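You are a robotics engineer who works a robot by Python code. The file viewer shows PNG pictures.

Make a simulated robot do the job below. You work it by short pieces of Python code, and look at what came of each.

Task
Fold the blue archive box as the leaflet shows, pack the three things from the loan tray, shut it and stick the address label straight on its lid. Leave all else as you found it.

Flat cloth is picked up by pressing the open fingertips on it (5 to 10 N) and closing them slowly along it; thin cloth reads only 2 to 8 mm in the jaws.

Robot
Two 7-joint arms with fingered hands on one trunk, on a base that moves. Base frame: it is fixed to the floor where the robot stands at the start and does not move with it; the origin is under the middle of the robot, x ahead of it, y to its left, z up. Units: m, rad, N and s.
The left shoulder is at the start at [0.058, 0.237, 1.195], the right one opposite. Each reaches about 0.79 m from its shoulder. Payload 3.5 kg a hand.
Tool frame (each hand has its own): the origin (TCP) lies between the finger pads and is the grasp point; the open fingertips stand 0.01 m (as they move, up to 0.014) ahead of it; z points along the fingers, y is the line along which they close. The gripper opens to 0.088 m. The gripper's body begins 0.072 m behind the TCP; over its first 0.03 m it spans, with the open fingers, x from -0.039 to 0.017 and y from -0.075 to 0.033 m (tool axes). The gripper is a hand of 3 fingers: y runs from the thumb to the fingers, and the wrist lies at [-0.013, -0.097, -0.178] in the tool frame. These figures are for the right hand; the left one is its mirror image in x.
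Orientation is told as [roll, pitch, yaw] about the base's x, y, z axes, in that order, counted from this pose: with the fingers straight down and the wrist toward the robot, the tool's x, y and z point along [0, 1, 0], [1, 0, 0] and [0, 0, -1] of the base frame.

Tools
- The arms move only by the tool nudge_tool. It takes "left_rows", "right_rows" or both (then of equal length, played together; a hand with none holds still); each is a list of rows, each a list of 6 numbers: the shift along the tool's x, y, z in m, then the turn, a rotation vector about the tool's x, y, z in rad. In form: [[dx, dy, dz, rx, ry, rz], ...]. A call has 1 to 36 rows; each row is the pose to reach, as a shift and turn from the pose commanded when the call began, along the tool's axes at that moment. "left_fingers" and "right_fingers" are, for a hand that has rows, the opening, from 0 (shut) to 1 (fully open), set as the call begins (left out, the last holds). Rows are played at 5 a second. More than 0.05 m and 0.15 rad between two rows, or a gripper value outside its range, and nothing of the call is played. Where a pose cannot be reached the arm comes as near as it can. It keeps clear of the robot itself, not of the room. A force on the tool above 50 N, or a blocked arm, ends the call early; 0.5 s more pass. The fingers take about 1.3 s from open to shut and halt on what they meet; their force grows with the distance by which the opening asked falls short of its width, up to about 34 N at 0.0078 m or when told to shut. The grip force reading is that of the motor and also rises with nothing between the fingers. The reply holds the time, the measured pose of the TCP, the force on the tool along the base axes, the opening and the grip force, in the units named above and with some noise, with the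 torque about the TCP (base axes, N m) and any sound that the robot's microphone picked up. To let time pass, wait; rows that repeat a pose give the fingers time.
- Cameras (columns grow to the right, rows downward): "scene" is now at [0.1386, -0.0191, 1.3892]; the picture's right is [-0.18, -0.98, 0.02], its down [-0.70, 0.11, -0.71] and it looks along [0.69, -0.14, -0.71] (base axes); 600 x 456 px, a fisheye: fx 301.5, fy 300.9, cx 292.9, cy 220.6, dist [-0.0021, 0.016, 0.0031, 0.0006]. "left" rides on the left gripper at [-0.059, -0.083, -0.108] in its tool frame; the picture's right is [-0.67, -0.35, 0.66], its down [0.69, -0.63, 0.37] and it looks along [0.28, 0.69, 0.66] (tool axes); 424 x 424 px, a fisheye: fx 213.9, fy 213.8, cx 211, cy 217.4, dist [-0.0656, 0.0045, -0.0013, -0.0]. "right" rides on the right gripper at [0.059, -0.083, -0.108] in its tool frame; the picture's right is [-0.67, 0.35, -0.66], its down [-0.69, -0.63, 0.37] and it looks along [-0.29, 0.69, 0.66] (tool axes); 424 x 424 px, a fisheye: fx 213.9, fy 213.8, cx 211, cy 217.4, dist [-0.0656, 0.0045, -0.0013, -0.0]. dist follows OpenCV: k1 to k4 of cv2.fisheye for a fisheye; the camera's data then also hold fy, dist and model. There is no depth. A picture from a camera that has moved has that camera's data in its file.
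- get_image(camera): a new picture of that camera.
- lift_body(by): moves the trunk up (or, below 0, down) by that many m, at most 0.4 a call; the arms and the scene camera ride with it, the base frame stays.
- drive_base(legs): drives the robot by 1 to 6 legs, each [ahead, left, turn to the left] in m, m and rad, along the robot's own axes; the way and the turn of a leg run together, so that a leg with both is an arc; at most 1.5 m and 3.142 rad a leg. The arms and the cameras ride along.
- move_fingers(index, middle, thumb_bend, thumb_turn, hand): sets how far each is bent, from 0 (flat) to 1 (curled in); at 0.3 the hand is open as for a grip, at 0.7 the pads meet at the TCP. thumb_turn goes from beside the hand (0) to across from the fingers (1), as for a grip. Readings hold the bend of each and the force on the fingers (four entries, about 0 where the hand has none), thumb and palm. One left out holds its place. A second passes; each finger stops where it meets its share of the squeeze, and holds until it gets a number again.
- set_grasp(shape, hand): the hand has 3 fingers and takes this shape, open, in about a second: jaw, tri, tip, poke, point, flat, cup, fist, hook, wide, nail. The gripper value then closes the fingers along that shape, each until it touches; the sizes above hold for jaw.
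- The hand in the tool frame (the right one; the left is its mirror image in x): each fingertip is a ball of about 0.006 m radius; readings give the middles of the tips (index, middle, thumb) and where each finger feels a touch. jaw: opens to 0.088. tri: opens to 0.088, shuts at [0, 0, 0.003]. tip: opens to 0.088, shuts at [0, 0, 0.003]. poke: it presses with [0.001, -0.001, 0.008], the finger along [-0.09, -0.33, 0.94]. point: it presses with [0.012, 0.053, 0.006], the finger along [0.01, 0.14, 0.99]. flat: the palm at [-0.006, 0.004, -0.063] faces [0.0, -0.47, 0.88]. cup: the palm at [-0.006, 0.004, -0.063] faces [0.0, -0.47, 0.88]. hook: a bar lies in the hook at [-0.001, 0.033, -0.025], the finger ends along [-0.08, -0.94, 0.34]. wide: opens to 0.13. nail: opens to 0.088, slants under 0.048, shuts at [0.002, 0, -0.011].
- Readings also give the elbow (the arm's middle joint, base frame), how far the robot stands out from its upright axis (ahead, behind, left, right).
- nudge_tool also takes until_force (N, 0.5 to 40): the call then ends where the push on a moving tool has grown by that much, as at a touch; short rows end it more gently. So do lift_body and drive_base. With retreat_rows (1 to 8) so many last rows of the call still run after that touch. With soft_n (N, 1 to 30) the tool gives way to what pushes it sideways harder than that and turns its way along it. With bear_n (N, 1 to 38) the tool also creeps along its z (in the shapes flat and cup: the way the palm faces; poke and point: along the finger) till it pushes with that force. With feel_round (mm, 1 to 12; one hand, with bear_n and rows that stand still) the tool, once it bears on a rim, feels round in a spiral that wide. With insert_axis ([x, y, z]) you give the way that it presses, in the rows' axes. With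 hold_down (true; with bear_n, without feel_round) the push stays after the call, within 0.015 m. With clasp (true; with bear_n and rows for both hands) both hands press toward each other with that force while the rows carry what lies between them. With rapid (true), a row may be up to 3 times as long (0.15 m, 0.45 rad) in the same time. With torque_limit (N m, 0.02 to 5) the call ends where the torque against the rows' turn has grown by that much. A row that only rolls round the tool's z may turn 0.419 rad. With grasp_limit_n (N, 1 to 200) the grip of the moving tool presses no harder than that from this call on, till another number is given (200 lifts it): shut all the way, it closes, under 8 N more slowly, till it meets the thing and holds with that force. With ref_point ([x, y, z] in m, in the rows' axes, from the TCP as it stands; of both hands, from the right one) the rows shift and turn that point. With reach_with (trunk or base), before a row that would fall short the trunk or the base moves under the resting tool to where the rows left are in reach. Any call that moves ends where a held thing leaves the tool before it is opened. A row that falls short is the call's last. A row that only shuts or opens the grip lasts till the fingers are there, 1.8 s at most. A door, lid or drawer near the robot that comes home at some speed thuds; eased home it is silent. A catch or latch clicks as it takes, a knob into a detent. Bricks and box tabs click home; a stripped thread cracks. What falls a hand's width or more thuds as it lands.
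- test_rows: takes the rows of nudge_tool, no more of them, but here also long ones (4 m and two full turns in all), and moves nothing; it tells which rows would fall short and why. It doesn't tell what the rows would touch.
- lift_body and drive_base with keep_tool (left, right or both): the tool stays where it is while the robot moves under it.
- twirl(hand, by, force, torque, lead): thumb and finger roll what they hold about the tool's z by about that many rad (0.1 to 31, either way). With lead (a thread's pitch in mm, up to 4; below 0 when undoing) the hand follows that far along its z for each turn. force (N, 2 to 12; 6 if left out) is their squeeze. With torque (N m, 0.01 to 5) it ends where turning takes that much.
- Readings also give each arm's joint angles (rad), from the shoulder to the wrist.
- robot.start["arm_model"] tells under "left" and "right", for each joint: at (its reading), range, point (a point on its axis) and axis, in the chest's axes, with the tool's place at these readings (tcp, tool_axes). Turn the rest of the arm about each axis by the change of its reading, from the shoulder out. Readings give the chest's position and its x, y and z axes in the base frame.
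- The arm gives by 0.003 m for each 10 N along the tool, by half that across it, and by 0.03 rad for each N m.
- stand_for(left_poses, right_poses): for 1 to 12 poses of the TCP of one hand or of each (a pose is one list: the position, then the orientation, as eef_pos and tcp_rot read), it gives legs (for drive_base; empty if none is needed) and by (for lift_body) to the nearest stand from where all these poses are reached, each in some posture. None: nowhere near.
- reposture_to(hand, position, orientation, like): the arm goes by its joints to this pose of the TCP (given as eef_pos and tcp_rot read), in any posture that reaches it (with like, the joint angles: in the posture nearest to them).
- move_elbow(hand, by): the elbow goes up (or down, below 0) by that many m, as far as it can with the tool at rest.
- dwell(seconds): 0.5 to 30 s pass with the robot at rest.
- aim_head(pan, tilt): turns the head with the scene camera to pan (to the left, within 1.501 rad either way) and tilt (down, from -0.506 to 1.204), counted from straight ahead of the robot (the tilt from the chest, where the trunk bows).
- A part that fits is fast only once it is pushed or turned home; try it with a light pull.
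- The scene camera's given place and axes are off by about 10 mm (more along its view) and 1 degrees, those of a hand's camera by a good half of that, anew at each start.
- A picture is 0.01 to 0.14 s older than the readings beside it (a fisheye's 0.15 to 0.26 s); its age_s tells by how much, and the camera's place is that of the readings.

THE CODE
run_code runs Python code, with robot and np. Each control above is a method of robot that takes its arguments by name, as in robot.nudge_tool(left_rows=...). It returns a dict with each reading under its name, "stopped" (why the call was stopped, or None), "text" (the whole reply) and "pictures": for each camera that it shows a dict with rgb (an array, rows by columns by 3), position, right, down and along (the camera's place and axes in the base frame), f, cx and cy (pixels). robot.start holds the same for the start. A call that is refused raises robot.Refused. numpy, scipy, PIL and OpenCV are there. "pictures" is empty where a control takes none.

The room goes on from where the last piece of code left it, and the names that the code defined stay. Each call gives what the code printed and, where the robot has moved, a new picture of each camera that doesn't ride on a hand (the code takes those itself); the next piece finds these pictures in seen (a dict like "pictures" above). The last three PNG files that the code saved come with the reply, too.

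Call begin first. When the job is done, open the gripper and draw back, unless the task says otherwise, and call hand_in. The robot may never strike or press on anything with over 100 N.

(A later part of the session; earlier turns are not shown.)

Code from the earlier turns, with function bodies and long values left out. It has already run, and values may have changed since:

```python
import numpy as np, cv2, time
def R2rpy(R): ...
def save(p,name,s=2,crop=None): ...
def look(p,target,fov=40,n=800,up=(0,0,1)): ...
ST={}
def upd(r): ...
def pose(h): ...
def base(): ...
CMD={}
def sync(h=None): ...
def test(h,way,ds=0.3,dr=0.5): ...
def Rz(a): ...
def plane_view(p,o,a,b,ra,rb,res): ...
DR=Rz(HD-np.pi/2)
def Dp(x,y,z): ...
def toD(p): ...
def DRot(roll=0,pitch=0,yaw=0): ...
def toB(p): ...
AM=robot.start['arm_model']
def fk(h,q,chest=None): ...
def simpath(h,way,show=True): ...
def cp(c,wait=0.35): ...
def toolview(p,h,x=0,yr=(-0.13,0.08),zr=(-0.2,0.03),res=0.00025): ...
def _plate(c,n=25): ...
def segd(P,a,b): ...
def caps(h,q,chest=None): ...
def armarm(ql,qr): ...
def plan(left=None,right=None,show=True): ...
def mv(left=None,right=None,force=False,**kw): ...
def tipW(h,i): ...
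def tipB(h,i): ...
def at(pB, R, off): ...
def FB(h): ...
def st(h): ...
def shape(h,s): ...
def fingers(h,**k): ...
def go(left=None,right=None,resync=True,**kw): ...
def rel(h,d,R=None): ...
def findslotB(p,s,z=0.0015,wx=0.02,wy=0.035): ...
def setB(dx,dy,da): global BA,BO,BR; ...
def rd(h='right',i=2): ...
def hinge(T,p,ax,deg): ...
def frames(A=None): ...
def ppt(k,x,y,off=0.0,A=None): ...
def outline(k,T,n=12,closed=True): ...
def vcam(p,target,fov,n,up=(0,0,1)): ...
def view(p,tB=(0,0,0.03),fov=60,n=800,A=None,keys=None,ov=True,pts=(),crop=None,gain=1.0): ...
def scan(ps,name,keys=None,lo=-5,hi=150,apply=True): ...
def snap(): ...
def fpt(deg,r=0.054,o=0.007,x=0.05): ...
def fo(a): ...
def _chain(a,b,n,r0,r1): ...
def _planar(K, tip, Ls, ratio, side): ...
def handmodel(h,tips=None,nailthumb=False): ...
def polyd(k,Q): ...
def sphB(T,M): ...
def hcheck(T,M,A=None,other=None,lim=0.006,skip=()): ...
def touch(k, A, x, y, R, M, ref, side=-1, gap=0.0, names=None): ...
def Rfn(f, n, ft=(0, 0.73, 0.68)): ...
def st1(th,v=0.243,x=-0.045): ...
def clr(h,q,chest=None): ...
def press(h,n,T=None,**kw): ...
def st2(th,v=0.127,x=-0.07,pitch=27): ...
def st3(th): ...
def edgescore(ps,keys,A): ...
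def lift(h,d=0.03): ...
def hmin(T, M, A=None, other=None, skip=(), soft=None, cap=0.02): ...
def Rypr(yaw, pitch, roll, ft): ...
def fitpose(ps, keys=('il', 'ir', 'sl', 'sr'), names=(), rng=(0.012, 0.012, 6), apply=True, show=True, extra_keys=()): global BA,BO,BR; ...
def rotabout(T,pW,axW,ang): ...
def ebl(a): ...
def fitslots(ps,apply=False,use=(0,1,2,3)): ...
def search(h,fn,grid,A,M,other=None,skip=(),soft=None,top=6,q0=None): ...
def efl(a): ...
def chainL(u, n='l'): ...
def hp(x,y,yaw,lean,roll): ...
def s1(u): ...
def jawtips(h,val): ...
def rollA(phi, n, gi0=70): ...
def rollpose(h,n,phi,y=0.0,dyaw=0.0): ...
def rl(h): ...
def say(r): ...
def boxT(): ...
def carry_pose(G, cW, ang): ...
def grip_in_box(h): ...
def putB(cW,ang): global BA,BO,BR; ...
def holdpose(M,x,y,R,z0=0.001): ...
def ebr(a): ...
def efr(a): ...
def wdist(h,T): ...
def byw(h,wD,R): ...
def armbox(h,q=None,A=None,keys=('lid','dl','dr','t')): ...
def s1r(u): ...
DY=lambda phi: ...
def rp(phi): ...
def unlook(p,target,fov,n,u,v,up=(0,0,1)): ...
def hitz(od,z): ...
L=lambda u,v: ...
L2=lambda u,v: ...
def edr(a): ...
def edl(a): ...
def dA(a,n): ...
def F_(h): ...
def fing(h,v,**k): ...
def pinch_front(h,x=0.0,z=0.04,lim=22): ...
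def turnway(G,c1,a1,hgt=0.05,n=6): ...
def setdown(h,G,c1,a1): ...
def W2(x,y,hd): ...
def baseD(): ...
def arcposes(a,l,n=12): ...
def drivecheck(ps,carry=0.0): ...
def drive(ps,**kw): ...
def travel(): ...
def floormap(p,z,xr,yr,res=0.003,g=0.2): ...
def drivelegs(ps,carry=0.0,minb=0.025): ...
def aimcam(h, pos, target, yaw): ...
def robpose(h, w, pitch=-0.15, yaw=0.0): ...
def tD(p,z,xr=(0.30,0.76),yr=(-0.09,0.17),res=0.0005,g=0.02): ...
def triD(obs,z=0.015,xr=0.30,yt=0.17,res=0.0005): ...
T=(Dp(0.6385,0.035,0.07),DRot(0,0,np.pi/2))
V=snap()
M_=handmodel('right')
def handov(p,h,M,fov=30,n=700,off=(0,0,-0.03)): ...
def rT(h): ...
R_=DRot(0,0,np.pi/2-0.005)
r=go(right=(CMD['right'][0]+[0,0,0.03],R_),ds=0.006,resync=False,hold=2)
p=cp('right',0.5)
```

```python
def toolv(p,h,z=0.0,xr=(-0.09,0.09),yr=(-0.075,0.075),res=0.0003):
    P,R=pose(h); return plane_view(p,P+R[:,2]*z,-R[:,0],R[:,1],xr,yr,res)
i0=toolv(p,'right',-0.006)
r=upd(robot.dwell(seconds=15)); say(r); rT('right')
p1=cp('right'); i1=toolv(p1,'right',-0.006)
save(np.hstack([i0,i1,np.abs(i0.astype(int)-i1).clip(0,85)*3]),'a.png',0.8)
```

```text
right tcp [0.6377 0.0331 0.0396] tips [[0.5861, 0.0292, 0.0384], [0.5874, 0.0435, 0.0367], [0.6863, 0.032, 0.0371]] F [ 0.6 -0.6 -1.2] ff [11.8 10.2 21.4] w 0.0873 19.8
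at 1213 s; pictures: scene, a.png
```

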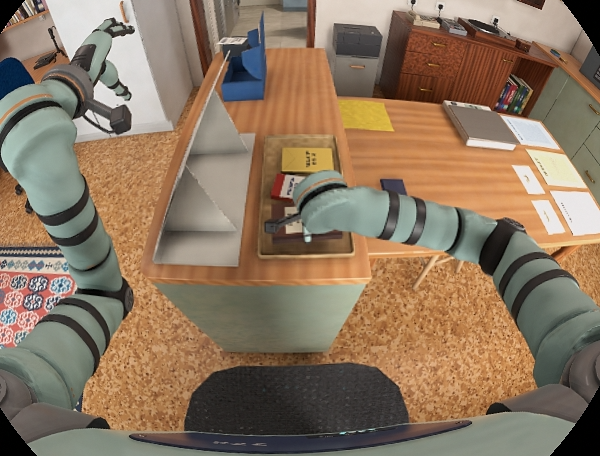

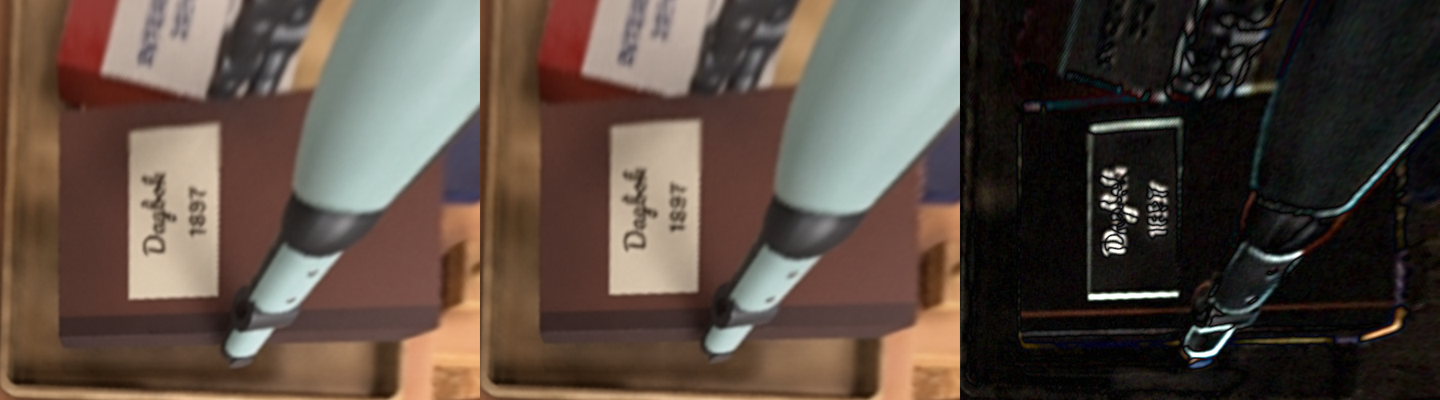

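```python
src='''
def totravel():
    P,R=CMD['right']; mv(right=(np.r_[P[:2],0.885+0.17],R),resync=False,ds=0.02)
    r=upd(robot.lift_body(by=max(0,ST['trunk travel left (down, up)'][1]-0.01))); say(r); sync()
    T=robpose('right',(0.31,-0.15,0.50),0.0); mv(right=T,ds=0.025,dr=0.08); rT('right'); print(ST['right_joint angles'],ST['stands out'])
'''
open('h30.py','w').write(src); exec(src)
totravel()
POUT=[W2(1.19,-0.02,np.pi-0.03),W2(1.20,-0.45,np.pi-0.2),W2(1.12,-0.90,np.pi/2+0.6),W2(0.6,-0.92,np.pi/2),W2(-0.04,-0.85,np.pi/2-0.03),W2(-0.04,-0.67,np.pi/2-0.03)]
for x in drivecheck(POUT,0.07): print(x)
```

```text
right tcp [0.6981 0.1363 0.3226] tips [[0.6487, 0.1331, 0.3204], [0.6481, 0.146, 0.319], [0.746, 0.1346, 0.3191]] F [-0.1 -0.3 -1.8] ff [10.6  9.7 19.3] w 0.0861 19.9
[1.243, 1.052, -1.108, 2.314, 1.525, -1.888, 2.103] [0.545, 0.255, 0.309, 0.497]
{'leaflet': 0.132, 'holder': 0.837, 'box': 0.511, 'base': 0.05}
{'leaflet': 0.039, 'holder': 0.915, 'box': 0.593, 'base': 0.139}
{'leaflet': 0.093, 'holder': 0.961, 'box': 0.697, 'base': 0.084}
{'leaflet': 0.261, 'holder': 0.677, 'box': 0.441, 'base': 0.268}
{'leaflet': 0.239, 'holder': 0.372, 'box': 0.277, 'base': 0.255}
{'leaflet': 0.149, 'holder': 0.234, 'box': 0.13, 'base': 0.075}
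at 1221 s; pictures: scene
```

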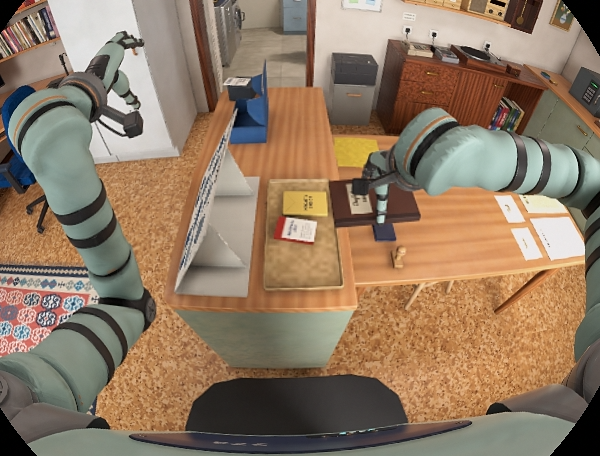

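```python
print(drivelegs(POUT,0.06)); rT('right')
V=snap(); save(np.hstack([toolv(V[2],'right',-0.006),view(V[0],(0,0,0.08),50,500)]),'a.png',1)
```

```text
base D [ 1.188 -0.019 -3.169] None
base D [ 1.204 -0.464 -3.337] None
base D [ 1.126 -0.89   2.157] None
base D [ 0.596 -0.92   1.579] None
   >> ['heard: thud', 'stopped in leg 1: the held thing left the tool; the commanded pose is now the measured one']
base D [-0.056 -0.851  1.547] stopped in leg 1: the held thing left the tool; the commanded pose is now the measured one
False
right tcp [ 0.0907 -0.4522  0.3237] tips [[0.0857, -0.4173, 0.3211], [0.1002, -0.4174, 0.3212], [0.0905, -0.4875, 0.3207]] F [-0.1  0.9  0.1] ff [0.1 0.  0. ] w 0.06 0.1
at 1240 s; pictures: scene, a.png
```

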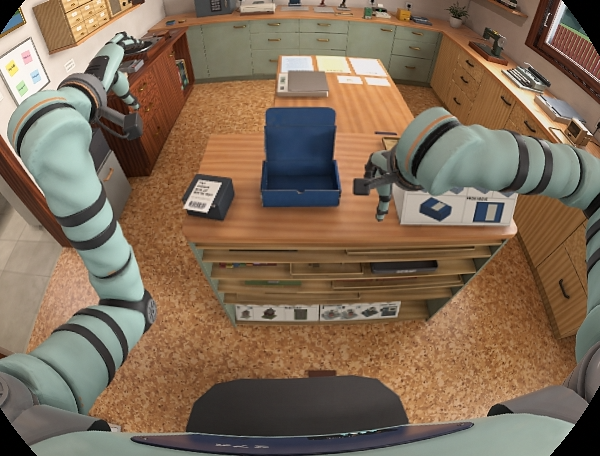

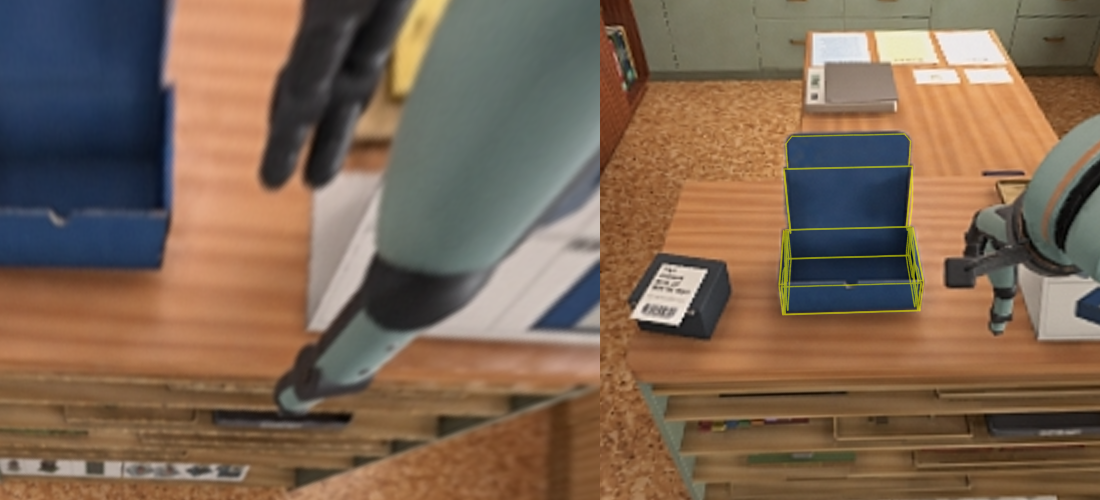

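```python
upd(robot.aim_head(pan=0,tilt=1.1)); p0=cp('scene')
r=upd(robot.drive_base(legs=[[-0.25,0,0]])); say(r); sync(); print(baseD())
p=cp('scene'); save(floormap(p,0.015,(-0.5,0.5),(-1.0,-0.2),0.001,0.1),'a.png',1); save(look(p,Dp(0.0,-0.53,-0.88),25,800),'b.png',1)
```

```text
[-0.065 -1.101  1.557]
at 1246 s; pictures: scene, a.png, b.png
```

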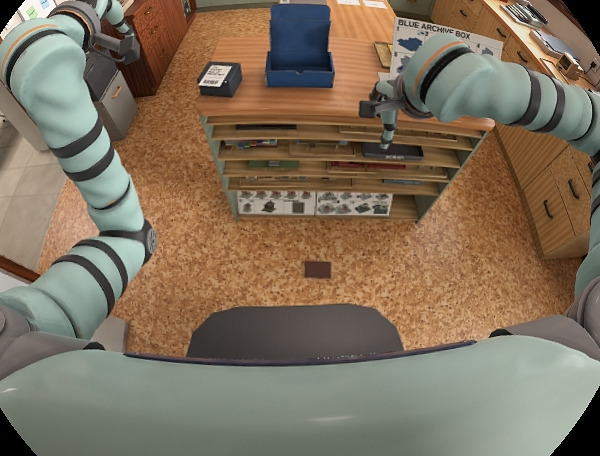

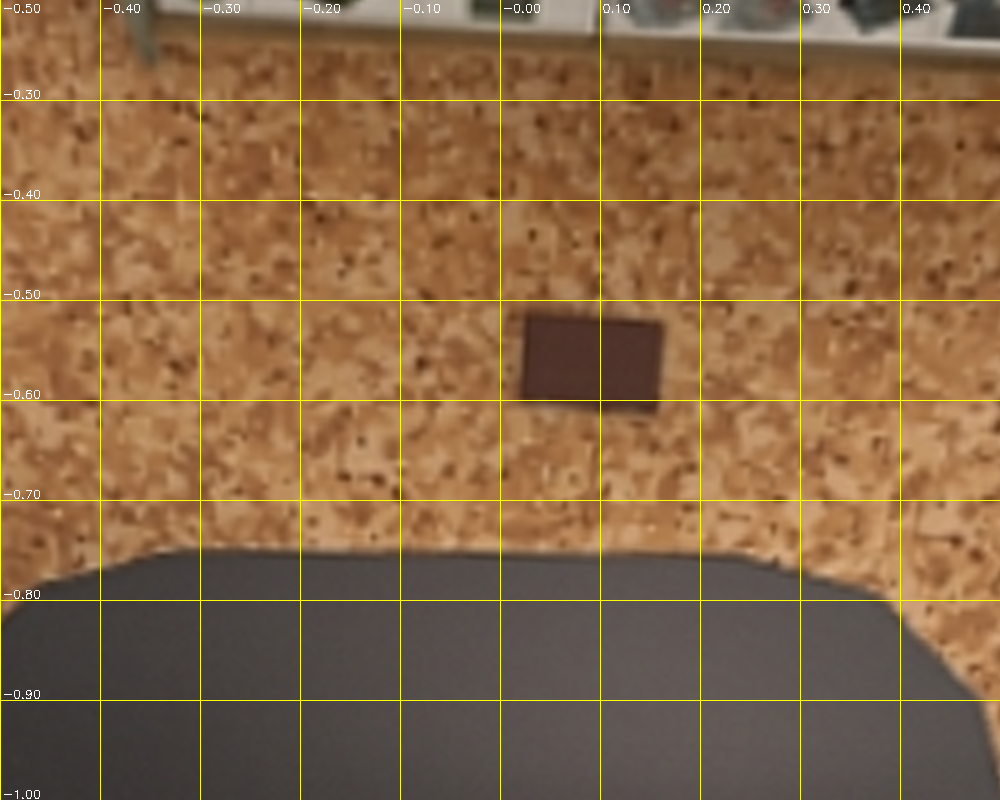

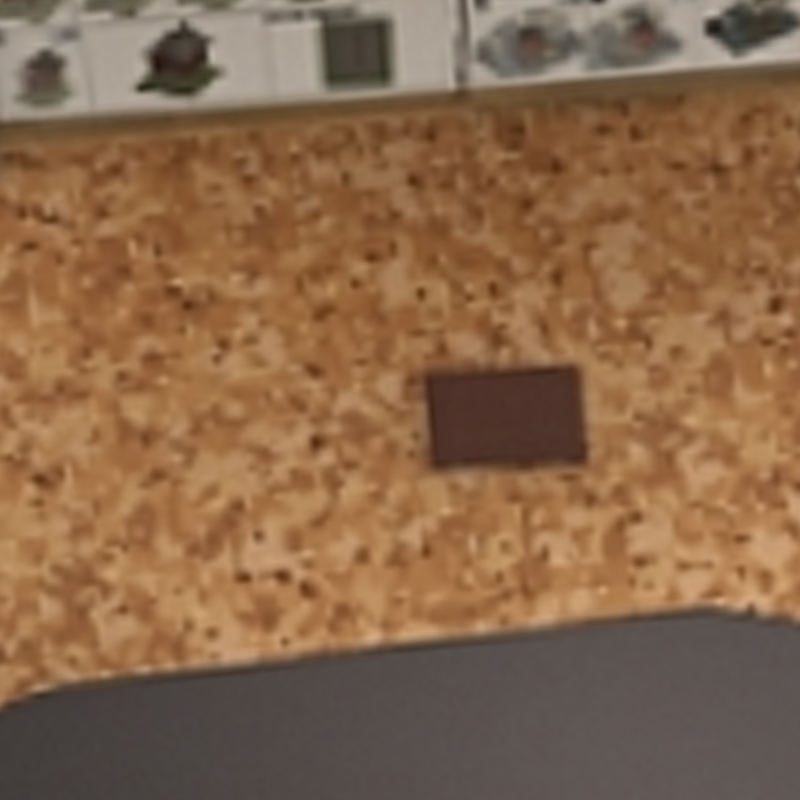

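```python
print(ST['trunk travel left (down, up)'],ST['chest position'],ST['chest axes'],fk('right',ST['right_joint angles'])[2][1])
Pd=Dp(0.092,-0.563,-0.885+0.012)
for z in (0.012,0.05,0.1,0.15,0.2):
  for pt in (0,0.45):
    for yaw in (0,):
        R=DRot(0,pt,yaw); P=np.r_[Pd[:2],z]
        try: r=robot.stand_for(right_poses=[list(map(float,P))+list(map(float,R2rpy(R)))]); print(z,pt,yaw,r['text'])
        except robot.Refused as e: print('ref',e)
```

```text
[-0.445, 0.01] [1.0001, -1.0536, 1.3722] [[-0.2501, 0.9682, -0.0055], [-0.9682, -0.2502, -0.0056], [-0.0068, 0.004, 1.0]] [ 1.2134 -0.9412  1.3874]
0.012 0 0 legs: None
by: None
0.012 0.45 0 legs: None
by: None
0.05 0 0 legs: None
by: None
0.05 0.45 0 legs: None
by: None
0.1 0 0 legs: None
by: None
0.1 0.45 0 legs: None
by: None
0.15 0 0 legs: None
by: None
0.15 0.45 0 legs: None
by: None
0.2 0 0 legs: [[0.225, 0.075, 0.0]]
by: -0.4
0.2 0.45 0 legs: [[0.3, 0.15, 0.0]]
by: -0.4
at 1248 s; pictures: scene
```

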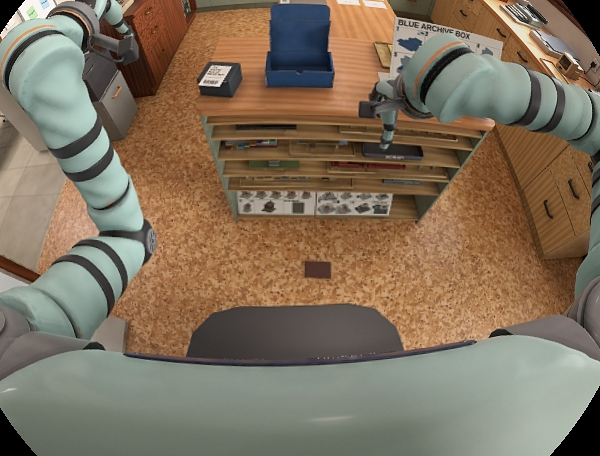

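```python
print(drivecheck([W2(-0.1,-1.15,0.0)]))
drive([W2(-0.1,-1.15,0.0)])
fing('right',0.8,hold=2,grasp_limit_n=200)
for by in (-0.2,-0.15,-0.1,-0.1):
    try:
        r=upd(robot.lift_body(by=by)); say(r)
    except robot.Refused as e: print('ref',e); break
    print(ST['trunk travel left (down, up)'],np.array(ST['chest position'])-np.r_[base()[:2],0],np.array(ST['chest axes'])[0],fk('right',ST['right_joint angles'])[2][1][2],ST['stands out'])
sync()
```

```text
[{'leaflet': 0.561, 'holder': 0.546, 'box': 0.56, 'base': 0.468}]
base D [-0.094 -1.152  0.006] None
[-0.245, 0.21] [0.0054 0.0025 1.1686] [ 0.9555  0.27   -0.1187] 1.1811364061233207 [0.541, 0.261, 0.305, 0.502]
   >> ['the left hand was carried 0.051 m aside', 'the right hand was carried 0.017 m aside']
[-0.095, 0.36] [0.0681 0.0189 1.0039] [ 0.9074  0.2564 -0.3329] 1.0051209440385604 [0.599, 0.261, 0.308, 0.502]
   >> ['right hand out of reach, approached as far as the arm can: row 1', 'the left hand was carried 0.034 m aside']
[0.0, 0.455] [0.1219 0.0352 0.8825] [ 0.8238  0.233  -0.5168] 0.8654666637961087 [0.637, 0.261, 0.305, 0.499]
   >> ['right hand out of reach, approached as far as the arm can: row 1']
[0.0, 0.455] [0.124  0.0353 0.8829] [ 0.8231  0.2328 -0.5179] 0.8657850155760359 [0.638, 0.261, 0.305, 0.499]
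at 1264 s; pictures: scene
```

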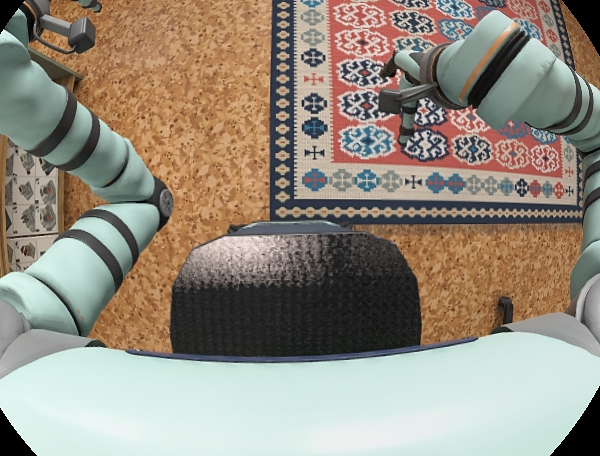

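```python
m=AM['right']; print(np.array(m['range']).round(2)); print(np.array(m['point']).round(4)); print(np.array(m['axis']).round(3)); print(m['at'],m['tcp'])
from scipy.optimize import minimize
b=base(); Rb=Rz(b[2]); ob=np.r_[b[:2],0]
def toR(P): return Rb.T@(np.asarray(P)-ob)
rg=np.array(m['range'])
for name,tip in (('tcp',(0,0,0)),('jaw fingers open',(0,0.05,0.003)),('thumb',(0,-0.05,0.001)),('point',(0.012,0.053,0.0)),('flat',(0,0.089,-0.016))):
    best=None
    for k in range(12):
        q0=np.random.uniform(rg[:,0],rg[:,1])
        def f(q):
            P,R,pts,ax=fk('right',q); t=toR(P+R@np.array(tip)); return t[2]+5*max(0,t[1]+0.34)
        s=minimize(f,q0,bounds=rg,method='L-BFGS-B')
        if best is None or s.fun<best.fun: best=s
    P,R,pts,ax=fk('right',best.x); print(name,toR(P+R@np.array(tip)).round(3),best.x.round(2),'wrist',toR(pts[5]).round(3),'shoulder',toR(pts[1]).round(3))
```

```text
[[-1.15  2.97]
 [-0.4   2.57]
 [-2.57  2.57]
 [ 0.03  2.51]
 [-2.86  2.86]
 [-2.86  2.86]
 [-3.    3.  ]]
[[ 0.0366 -0.1713  0.0012]
 [ 0.0528 -0.2362  0.0093]
 [ 0.0792 -0.3224  0.0165]
 [ 0.1634 -0.515   0.049 ]
 [ 0.2335 -0.4732  0.0995]
 [ 0.3445 -0.34    0.1874]
 [ 0.3818 -0.3401  0.147 ]]
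[[-0.001 -0.955  0.297]
 [-0.577 -0.242 -0.78 ]
 [ 0.292 -0.953  0.079]
 [-0.543 -0.097  0.834]
 [ 0.571  0.685  0.452]
 [ 0.958 -0.203  0.205]
 [ 0.679 -0.002 -0.734]]
[0.9526, 1.50395, -0.31835, 2.03802, 1.96158, -1.83417, 1.3343] [0.4588, -0.3276, 0.0202]
tcp [ 0.17  -0.34   0.079] [ 0.6   0.28 -1.9   0.16 -2.6  -0.15 -2.56] wrist [ 0.196 -0.33   0.28 ] shoulder [ 0.173 -0.237  0.862]
jaw fingers open [ 0.158 -0.34   0.046] [ 0.47  0.24 -1.04  0.22 -0.62 -0.15 -0.62] wrist [ 0.159 -0.304  0.276] shoulder [ 0.171 -0.237  0.862]
thumb [ 0.136 -0.34   0.095] [ 0.53  0.07  1.86  0.26 -1.38  0.31  0.26] wrist [ 0.146 -0.326  0.28 ] shoulder [ 0.172 -0.237  0.862]
point [ 0.159 -0.34   0.046] [ 0.53  0.12  1.43  0.09  0.73  0.08 -2.8 ] wrist [ 0.171 -0.312  0.278] shoulder [ 0.172 -0.237  0.862]
flat [ 0.173 -0.34   0.032] [ 0.56  0.28 -1.56  0.2  -2.41 -0.18  0.34] wrist [ 0.183 -0.319  0.278] shoulder [ 0.172 -0.237  0.862]
at 1264 s; pictures: none, as the robot has not moved
```

```python
def fromR(p): b=base(); return np.r_[b[:2],0]+Rz(b[2])@np.array(p,float)
def toR(P): b=base(); return Rz(b[2]).T@(np.asarray(P)-np.r_[b[:2],0])
def RRot(roll,pitch,yaw): return Rz(base()[2]-0.265)@DRot(roll,pitch,-np.pi/2+yaw)
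print(toR(pose('right')[0]),toR(pose('left')[0]))
wayR=[(fromR((0.5,-0.35,0.5)),RRot(0,0,0)),(fromR((0.35,-0.42,0.28)),RRot(0,0.3,0)),(fromR((0.2,-0.42,0.15)),RRot(0,0.5,0))]
plan(right=wayR); print(test('right',wayR))
for z in (0.12,0.10,0.08,0.06): print(z,test('right',wayR+[(fromR((0.18,-0.38,z)),RRot(0,0.5,0))]))
```

```text
[ 0.424  -0.1361  0.6058] [0.5843 0.2329 0.7379]
right {'ik': 0.014, 'leaflet': 0.969, 'holder': 1.138, 'table': 0.931} q [ 0.11  0.39  0.07  0.95  0.95 -0.56 -0.41] elbow [ 0.04 -1.39 -0.28]
arm-arm 0.252
every row is in reach
right fingertips at the last pose, as now bent (base frame): [[1.331, -1.42, 0.125], [1.338, -1.432, 0.124], [1.238, -1.449, 0.181]]
0.12 every row is in reach
right fingertips at the last pose, as now bent (base frame): [[1.301, -1.386, 0.095], [1.308, -1.399, 0.094], [1.208, -1.416, 0.151]]
0.1 every row is in reach
right fingertips at the last pose, as now bent (base frame): [[1.301, -1.386, 0.074], [1.308, -1.399, 0.074], [1.208, -1.416, 0.131]]
0.08 right hand would fall short: row 4 (row 4: the arm is stretched; short by 0.008 m and 0.0 rad; no clear posture reaches the last pose from here; with reach_with the robot looks for a place from which the rows are in reach)
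right fingertips at the last pose, as now bent (base frame): [[1.301, -1.386, 0.054], [1.308, -1.399, 0.054], [1.208, -1.416, 0.111]]
0.06 right hand would fall short: row 4 (row 4: the arm is stretched; short by 0.032 m and 0.0 rad; no clear posture reaches the last pose from here; with reach_with the robot looks for a place from which the rows are in reach)
right fingertips at the last pose, as now bent (base frame): [[1.301, -1.387, 0.034], [1.308, -1.399, 0.034], [1.208, -1.416, 0.091]]
at 1266 s; pictures: scene
```

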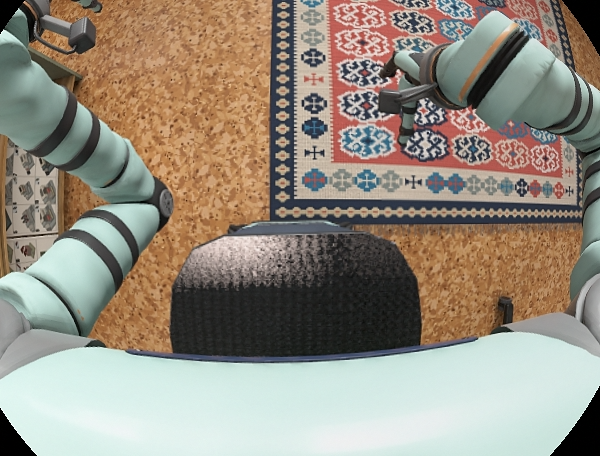

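```python
r=go(right=wayR,ds=0.04); say(r); print(toR(pose('right')[0]),ST['right_joint angles'],np.array(ST['chest position'])[2])
r=go(right=(fromR((0.18,-0.38,0.10)),RRot(0,0.5,0)),ds=0.02); say(r); print(toR(pose('right')[0]),ST['right_joint angles'],np.array(ST['chest position'])[2])
r=go(right=(fromR((0.18,-0.38,0.06)),RRot(0,0.5,0)),ds=0.01,reach_with='trunk'); say(r); print(toR(pose('right')[0]),ST['right_joint angles'],np.array(ST['chest position'])[2],ST['chest axes'],ST['trunk travel left (down, up)'])
V=snap(); save(V[2],'a.png',2); save(V[1],'b.png',2)
```

```text
[ 0.1949 -0.4204  0.1516] [0.082, 0.524, -0.188, 0.998, 0.93, -0.449, -0.166] 0.8833
[ 0.1839 -0.3778  0.1013] [0.279, 0.431, -0.401, 0.604, 1.262, -0.201, -0.538] 0.8832
OFF right 0.0301 0.003
STOP: None | right hand out of reach, approached as far as the arm can: row 2 (row 2: the arm is stretched; short by 0.006 m and 0.0 rad) / right joints allow a turn about the tool's z of: [0.0, 0.0] / moved under the tool (ahead, left, up): [0.0, 0.0, 0.0]
   >> ['right hand out of reach, approached as far as the arm can: row 2 (row 2: the arm is stretched; short by 0.006 m and 0.0 rad)', 'moved under the tool (ahead, left, up): [0.0, 0.0, 0.0]']
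[ 0.1818 -0.3783  0.09  ] [0.377, 0.335, -0.173, 0.349, 1.745, -0.237, -1.255] 0.8832 [[0.8239, 0.233, -0.5165], [-0.2719, 0.9623, 0.0005], [0.4972, 0.14, 0.8563]] [0.0, 0.455]
at 1276 s; pictures: scene, a.png, b.png
```

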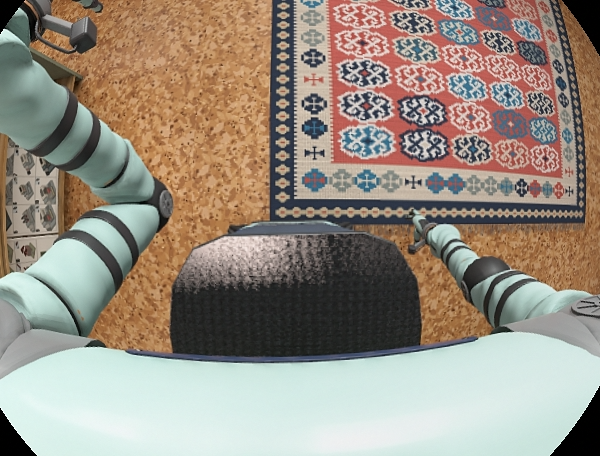

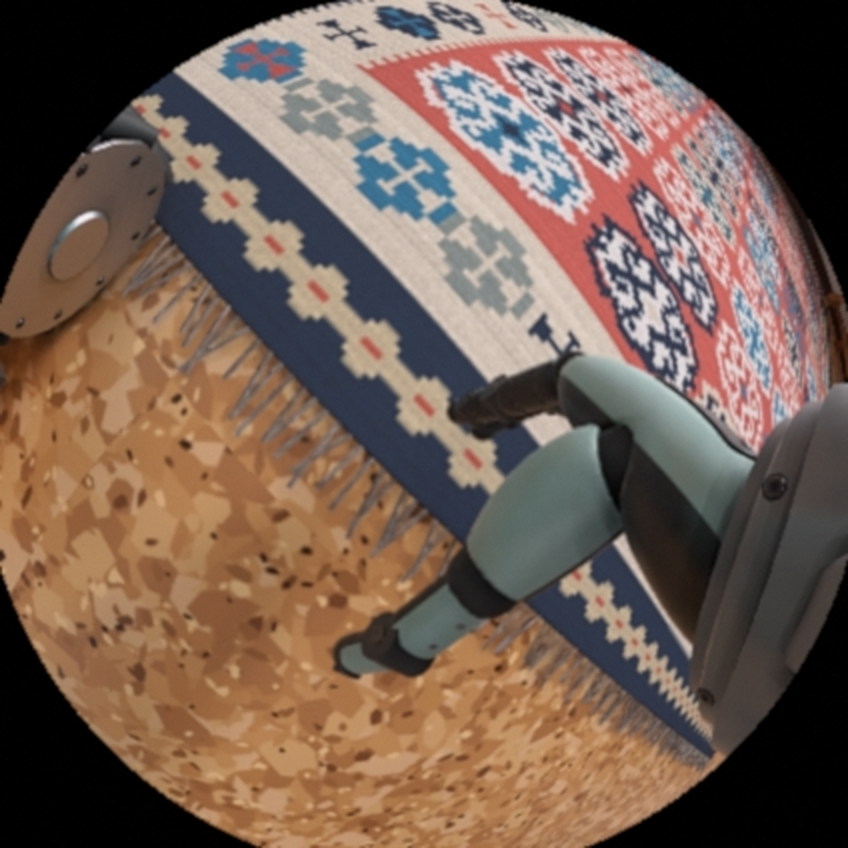

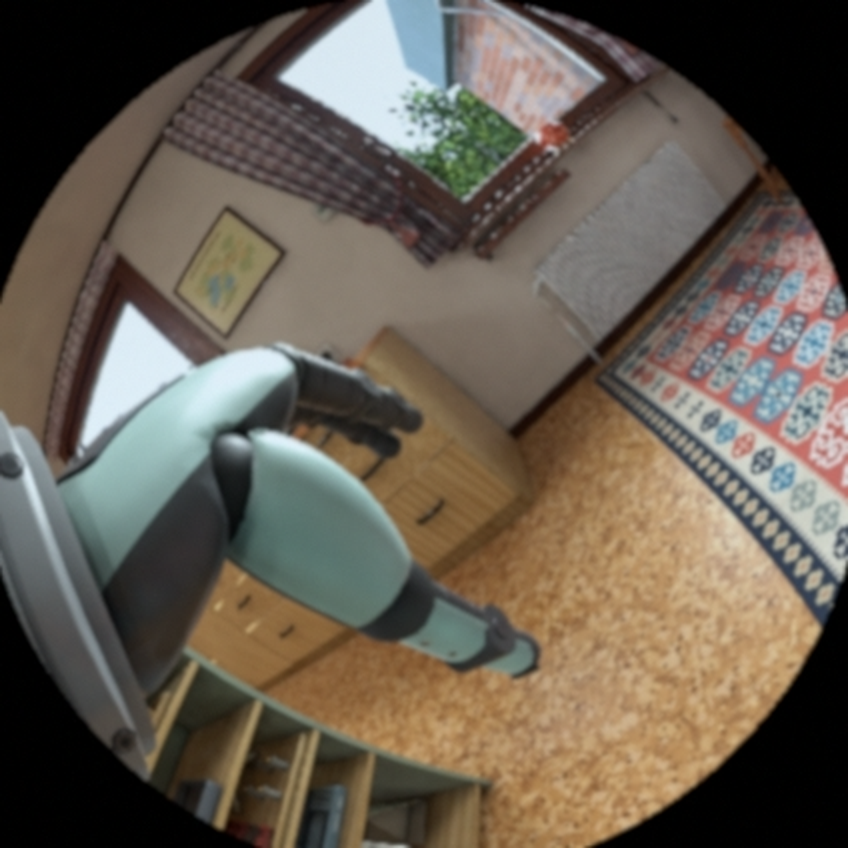

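```python
sync(); r=go(right=[(fromR((0.22,-0.42,0.18)),RRot(0,0.5,0)),(fromR((0.42,-0.40,0.25)),RRot(0,0.4,0))],ds=0.04); say(r)
T=(fromR((0.45,-0.30,0.2)),RRot(0,0.7,1.7)); print(test('right',T)); r=go(right=T); say(r)
p=cp('right',0.5); save(look(p,fromR((0.2,-0.05,0.1)),110,900),'a.png',1)
upd(robot.aim_head(pan=1.2,tilt=0.25)); ps_=cp('scene'); save(ps_,'b.png',2)
```

```text
every row is in reach
right fingertips at the last pose, as now bent (base frame): [[1.475, -1.219, 0.164], [1.487, -1.211, 0.163], [1.512, -1.295, 0.239]]
at 1288 s; pictures: scene, a.png, b.png
```

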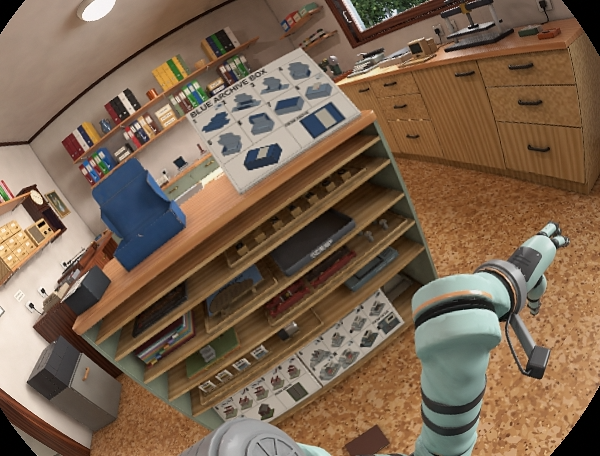

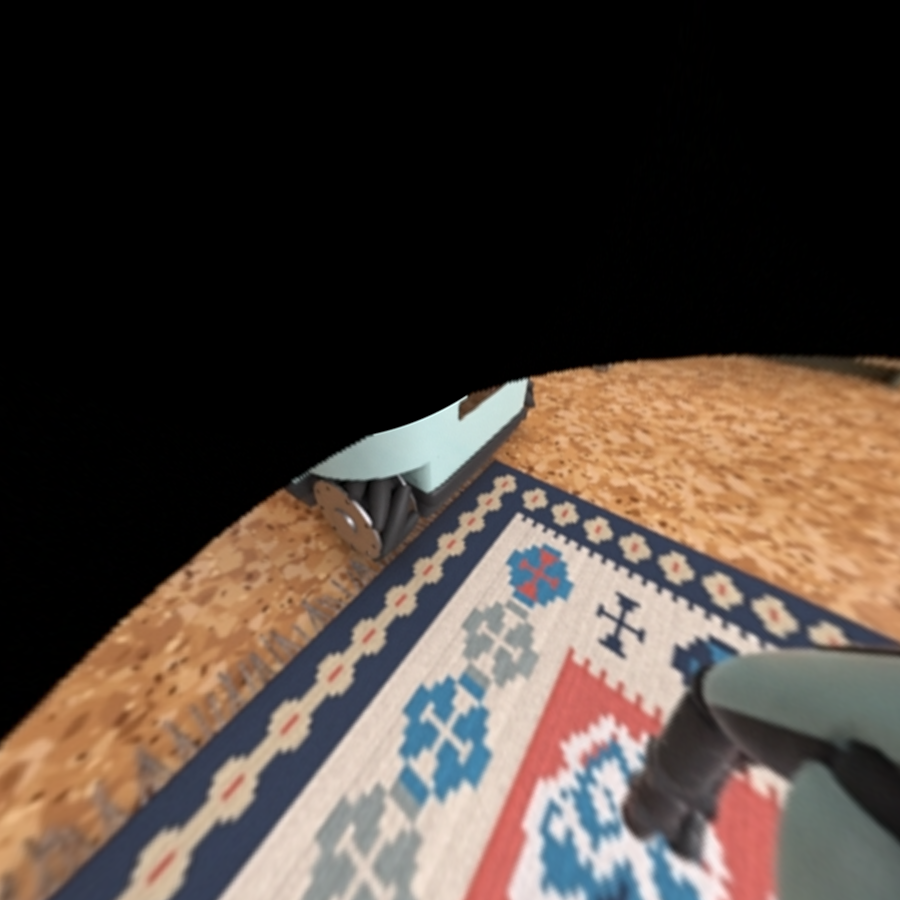

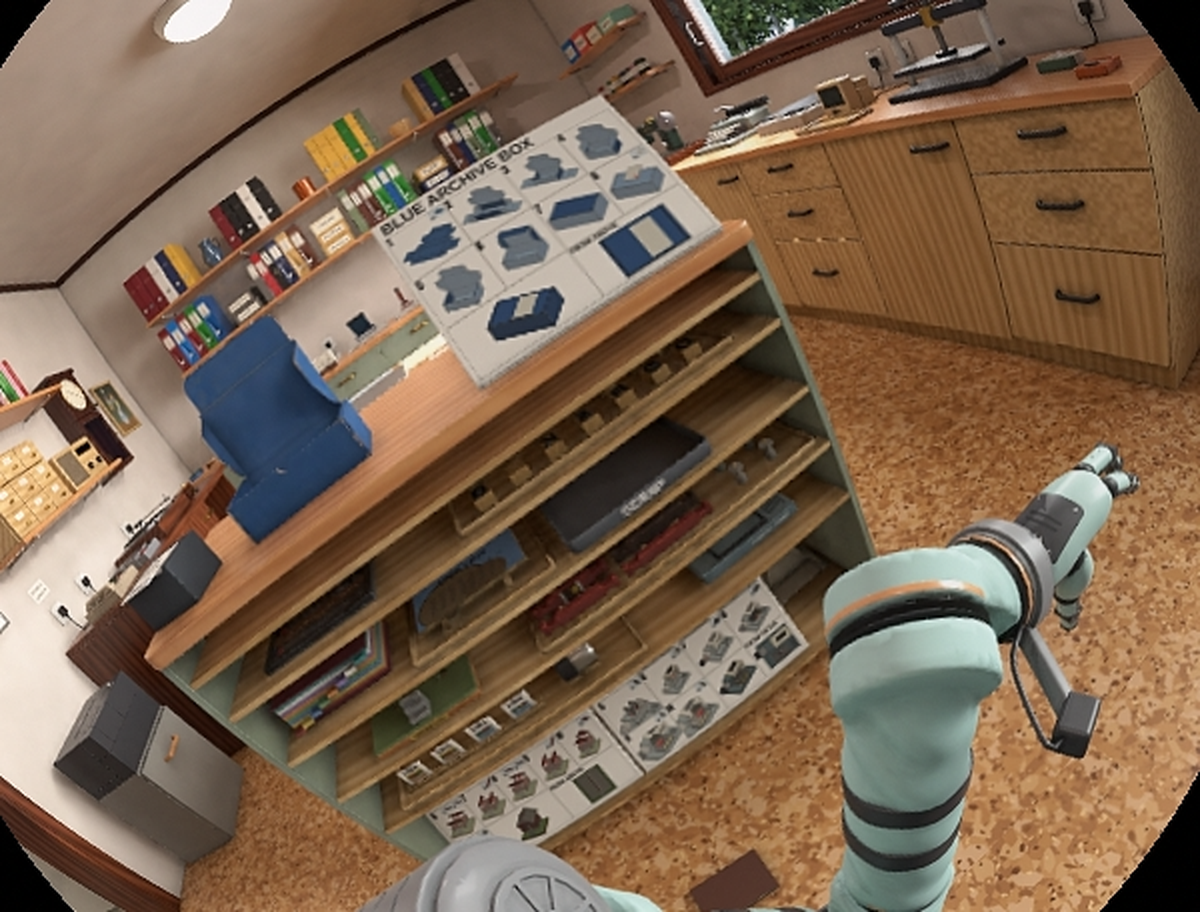

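```python
sync(); r=go(right=[(fromR((0.48,-0.32,0.4)),RRot(0,0.3,0.6)),(fromR((0.5,-0.3,0.55)),RRot(0,0.0,0))]); say(r)
wayL=[(fromR((0.5,0.35,0.5)),RRot(0,-0.2,0.5)),(fromR((0.3,0.52,0.25)),RRot(0,0.0,1.5))]
print(test('left',wayL)); r=go(left=wayL); say(r); print(toD(pose('left')[0]))
p=cp('left',0.5); PL1=p; save(look(p,Dp(0.3,-0.29,-0.80),110,1000),'a.png',1)
```

```text
every row is in reach
left fingertips at the last pose, as now bent (base frame): [[1.127, -0.454, 0.248], [1.112, -0.457, 0.247], [1.142, -0.553, 0.249]]
[ 0.2036 -0.6309 -0.6354]
at 1299 s; pictures: scene, a.png
```

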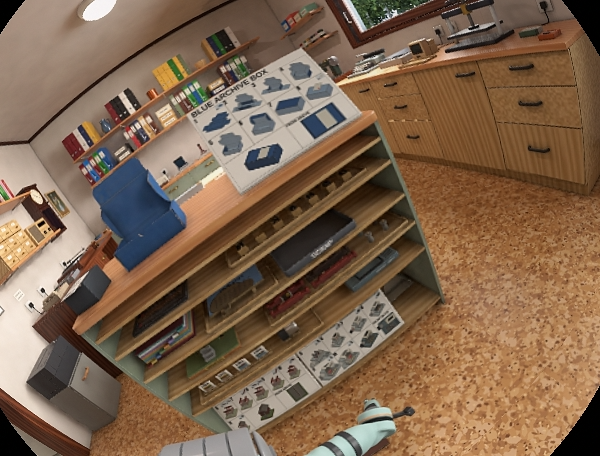

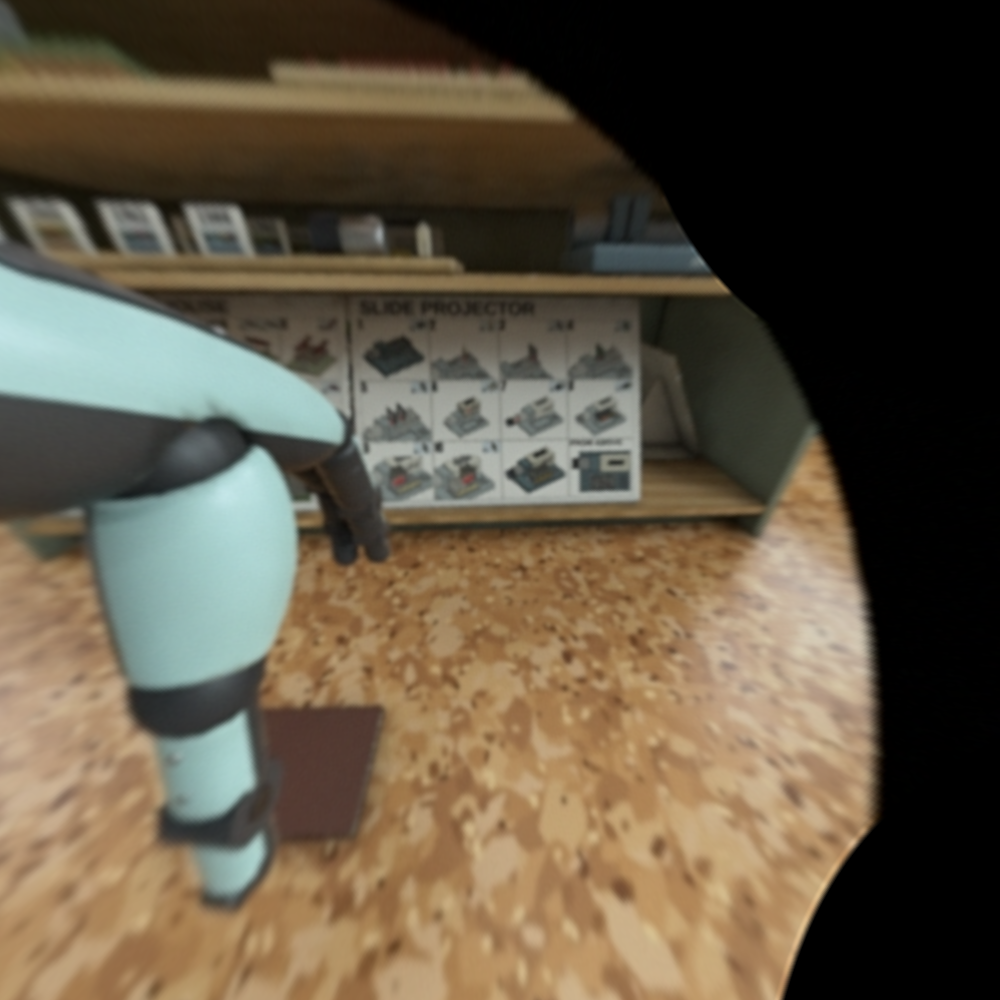

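```python
upd(robot.aim_head(pan=0,tilt=0.9))
r=go(left=[(fromR((0.5,0.35,0.5)),RRot(0,-0.2,0.5)),(fromR((0.55,0.25,0.65)),RRot(0,-0.4,0))],right=[(fromR((0.5,-0.28,0.58)),RRot(0,0.0,0)),(fromR((0.52,-0.25,0.62)),RRot(0,-0.1,0))]); say(r)
for by in (0.23,0.215): r=upd(robot.lift_body(by=by)); say(r)
sync(); print(toR(pose('left')[0]),toR(pose('right')[0]),ST['trunk travel left (down, up)'])
TL=robpose('left',(0.31,0.24,0.55),-0.9); TR=robpose('right',(0.31,-0.2,0.50),-0.1)
plan(left=TL,right=TR); mv(left=TL,right=TR); print(ST['left_joint angles'],ST['right_joint angles'],ST['stands out'])
PIN=[W2(0.6,-1.1,0.5),W2(1.15,-0.85,np.pi/2+0.1),W2(1.19,-0.35,np.pi/2+0.35),W2(1.19,0.0,np.pi-0.6),W2(1.18,-0.01,np.pi-0.03),W2(1.105,-0.02,np.pi-0.03)]
for x in drivecheck(PIN): print(x)
```

```text
[0.5521 0.25   1.0929] [ 0.519  -0.251   1.0645] [-0.445, 0.01]
left {'ik': 0.0, 'leaflet': 0.6, 'holder': 0.624, 'table': 0.531} q [ 0.67  0.26  0.08  2.28  0.56 -1.69  0.73] elbow [ 0.17 -0.73  0.28]
right {'ik': 0.0, 'leaflet': 1.079, 'holder': 1.18, 'table': 1.053} q [ 0.54  0.24 -0.09  2.3   1.41 -2.82  1.62] elbow [ 0.16 -1.32  0.25]
arm-arm 0.272
[0.677, 0.251, 0.099, 2.302, 0.59, -1.726, 0.721] [0.552, 0.25, -0.094, 2.299, 1.489, -2.885, 1.689] [0.552, 0.261, 0.347, 0.354]
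{'leaflet': 0.468, 'holder': 0.721, 'box': 0.653, 'base': 0.397}
{'leaflet': 0.354, 'holder': 1.0, 'box': 0.766, 'base': 0.158}
{'leaflet': 0.096, 'holder': 1.017, 'box': 0.709, 'base': 0.073}
{'leaflet': 0.076, 'holder': 0.965, 'box': 0.617, 'base': 0.06}
{'leaflet': 0.077, 'holder': 0.932, 'box': 0.586, 'base': 0.075}
{'leaflet': 0.157, 'holder': 0.902, 'box': 0.578, 'base': 0.047}
at 1317 s; pictures: scene
```

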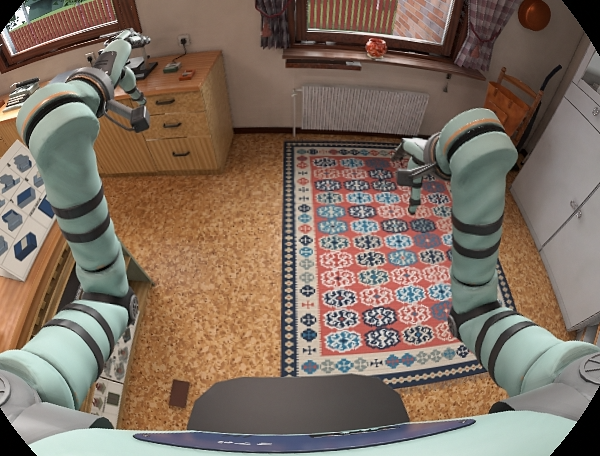

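```python
mv(right=robpose('right',(0.33,-0.2,0.47),-0.3)); r=upd(robot.move_elbow(hand='right',by=0.08)); sync(); print(ST['right_joint angles'],ST['stands out'],toD(pose('right')[0]))
print(drivelegs(PIN))
r=upd(robot.lift_body(by=-0.13)); sync(); print(toD(pose('left')[0]),toD(pose('right')[0]),clr('left',ST['left_joint angles']))
T=(Dp(0.49,0.06,0.10),DRot(0,0.0,np.pi/2)); plan(right=T); mv(right=T,ds=0.03,rf=0.76); p=cp('right',0.5)
save(tD(p,0.015,(0.34,0.60),(-0.07,0.15),0.0003,0.01),'a.png',1)
```

```text
[0.628, 0.763, -0.464, 2.238, 1.009, -1.967, 1.55] [0.552, 0.261, 0.347, 0.493] [ 0.3816 -1.3364  0.3272]
base D [ 0.594 -1.105  0.487] None
   >> ['cut short: leg 1']
base D [ 1.157 -0.855  1.647] None
base D [ 1.202 -0.352  1.91 ] None
base D [1.193 0.004 2.543] None
base D [ 1.175 -0.008 -3.2  ] None
base D [ 1.108 -0.023 -3.168] None
True
[ 0.593  -0.2334  0.3868] [0.6385 0.1794 0.1991] {'leaflet': np.float64(0.07805758629758529), 'holder': np.float64(0.9059241129759319), 'table': np.float64(0.14106152245072162)}
right {'ik': 0.0, 'leaflet': 0.133, 'holder': 0.685, 'table': 0.152} q [ 1.03  0.29 -0.6   1.24  0.87 -1.64  1.21] elbow [0.8  0.39 0.22]
arm-arm 0.251
at 1346 s; pictures: scene, a.png
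```

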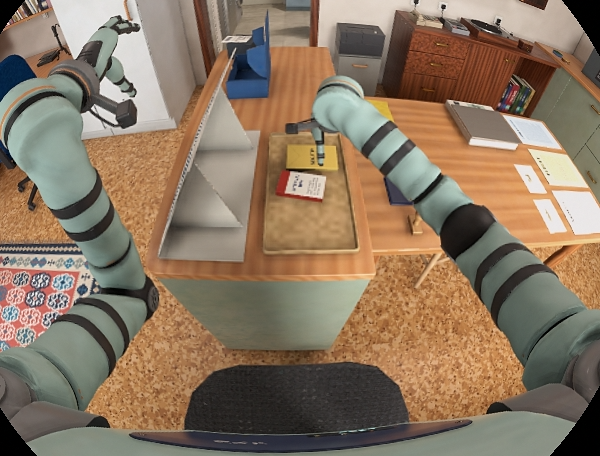

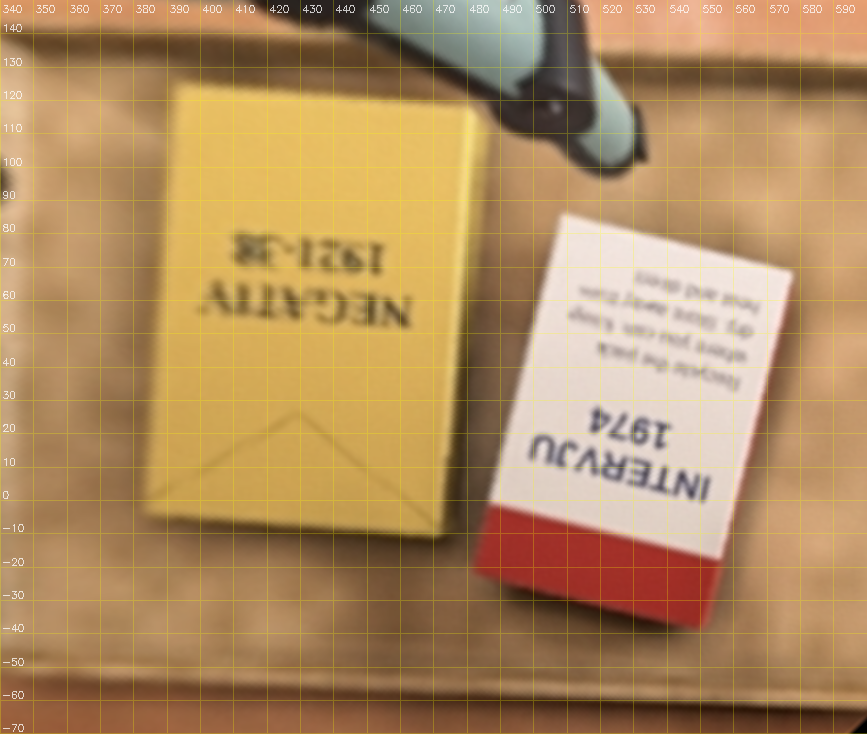

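```python
R_=DRot(0,0,np.pi/2-np.radians(4)); C0=(0.4325,0.056)
mv(right=(Dp(*C0,0.035),R_),ds=0.015,rf=0.775); rT('right')
r=go(right=(Dp(*C0,0.0),R_),ds=0.003,until_force=2.5,resync=False,quiet=True); rT('right')
p=cp('right',0.5); a=look(p,Dp(*C0,0.012),90,700)
z0=toD(pose('right')[0])[2]
go(right=(Dp(*C0,z0+0.0012),R_),ds=0.003,resync=False,hold=1); rT('right')
r=fing('right',0.45,hold=8,grasp_limit_n=16); say(r); rT('right')
r=go(right=(CMD['right'][0]+[0,0,0.03],R_),ds=0.006,resync=False,hold=2); say(r); rT('right')
p=cp('right',0.5); save(np.hstack([a,look(p,pose('right')[0],90,700)]),'b.png',1)
```

```text
right tcp [0.4295 0.0533 0.0345] tips [[0.3763, 0.0514, 0.0332], [0.373, 0.0667, 0.0341], [0.4861, 0.0487, 0.0374]] F [-0.8 -0.6  0.6] ff [0.1 0.  0. ] w 0.0983 0.1
right tcp [0.4304 0.0555 0.0053] tips [[0.3741, 0.0547, 0.0072], [0.3739, 0.0689, 0.0049], [0.4868, 0.0512, 0.0089]] F [-0.2 -0.4  1. ] ff [0.1 0.7 0. ] w 0.1029 0.0
right tcp [0.4323 0.0559 0.008 ] tips [[0.376, 0.0552, 0.0102], [0.3758, 0.0694, 0.0079], [0.4887, 0.0514, 0.0113]] F [-0.1  0.2  0.1] ff [0. 0. 0.] w 0.1023 0.1
right tcp [0.4313 0.0556 0.009 ] tips [[0.3819, 0.0543, 0.007], [0.3844, 0.0685, 0.0057], [0.481, 0.0514, 0.0081]] F [-1.2 -0.1  4.3] ff [11.3  6.2 16.9] w 0.0864 16.2
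right tcp [0.4331 0.0544 0.0392] tips [[0.3848, 0.0528, 0.0353], [0.3862, 0.0673, 0.0359], [0.4828, 0.0502, 0.0383]] F [-0.9  0.5 -0.6] ff [12.1  5.6 17.1] w 0.085 15.8
at 1359 s; pictures: scene, b.png
```

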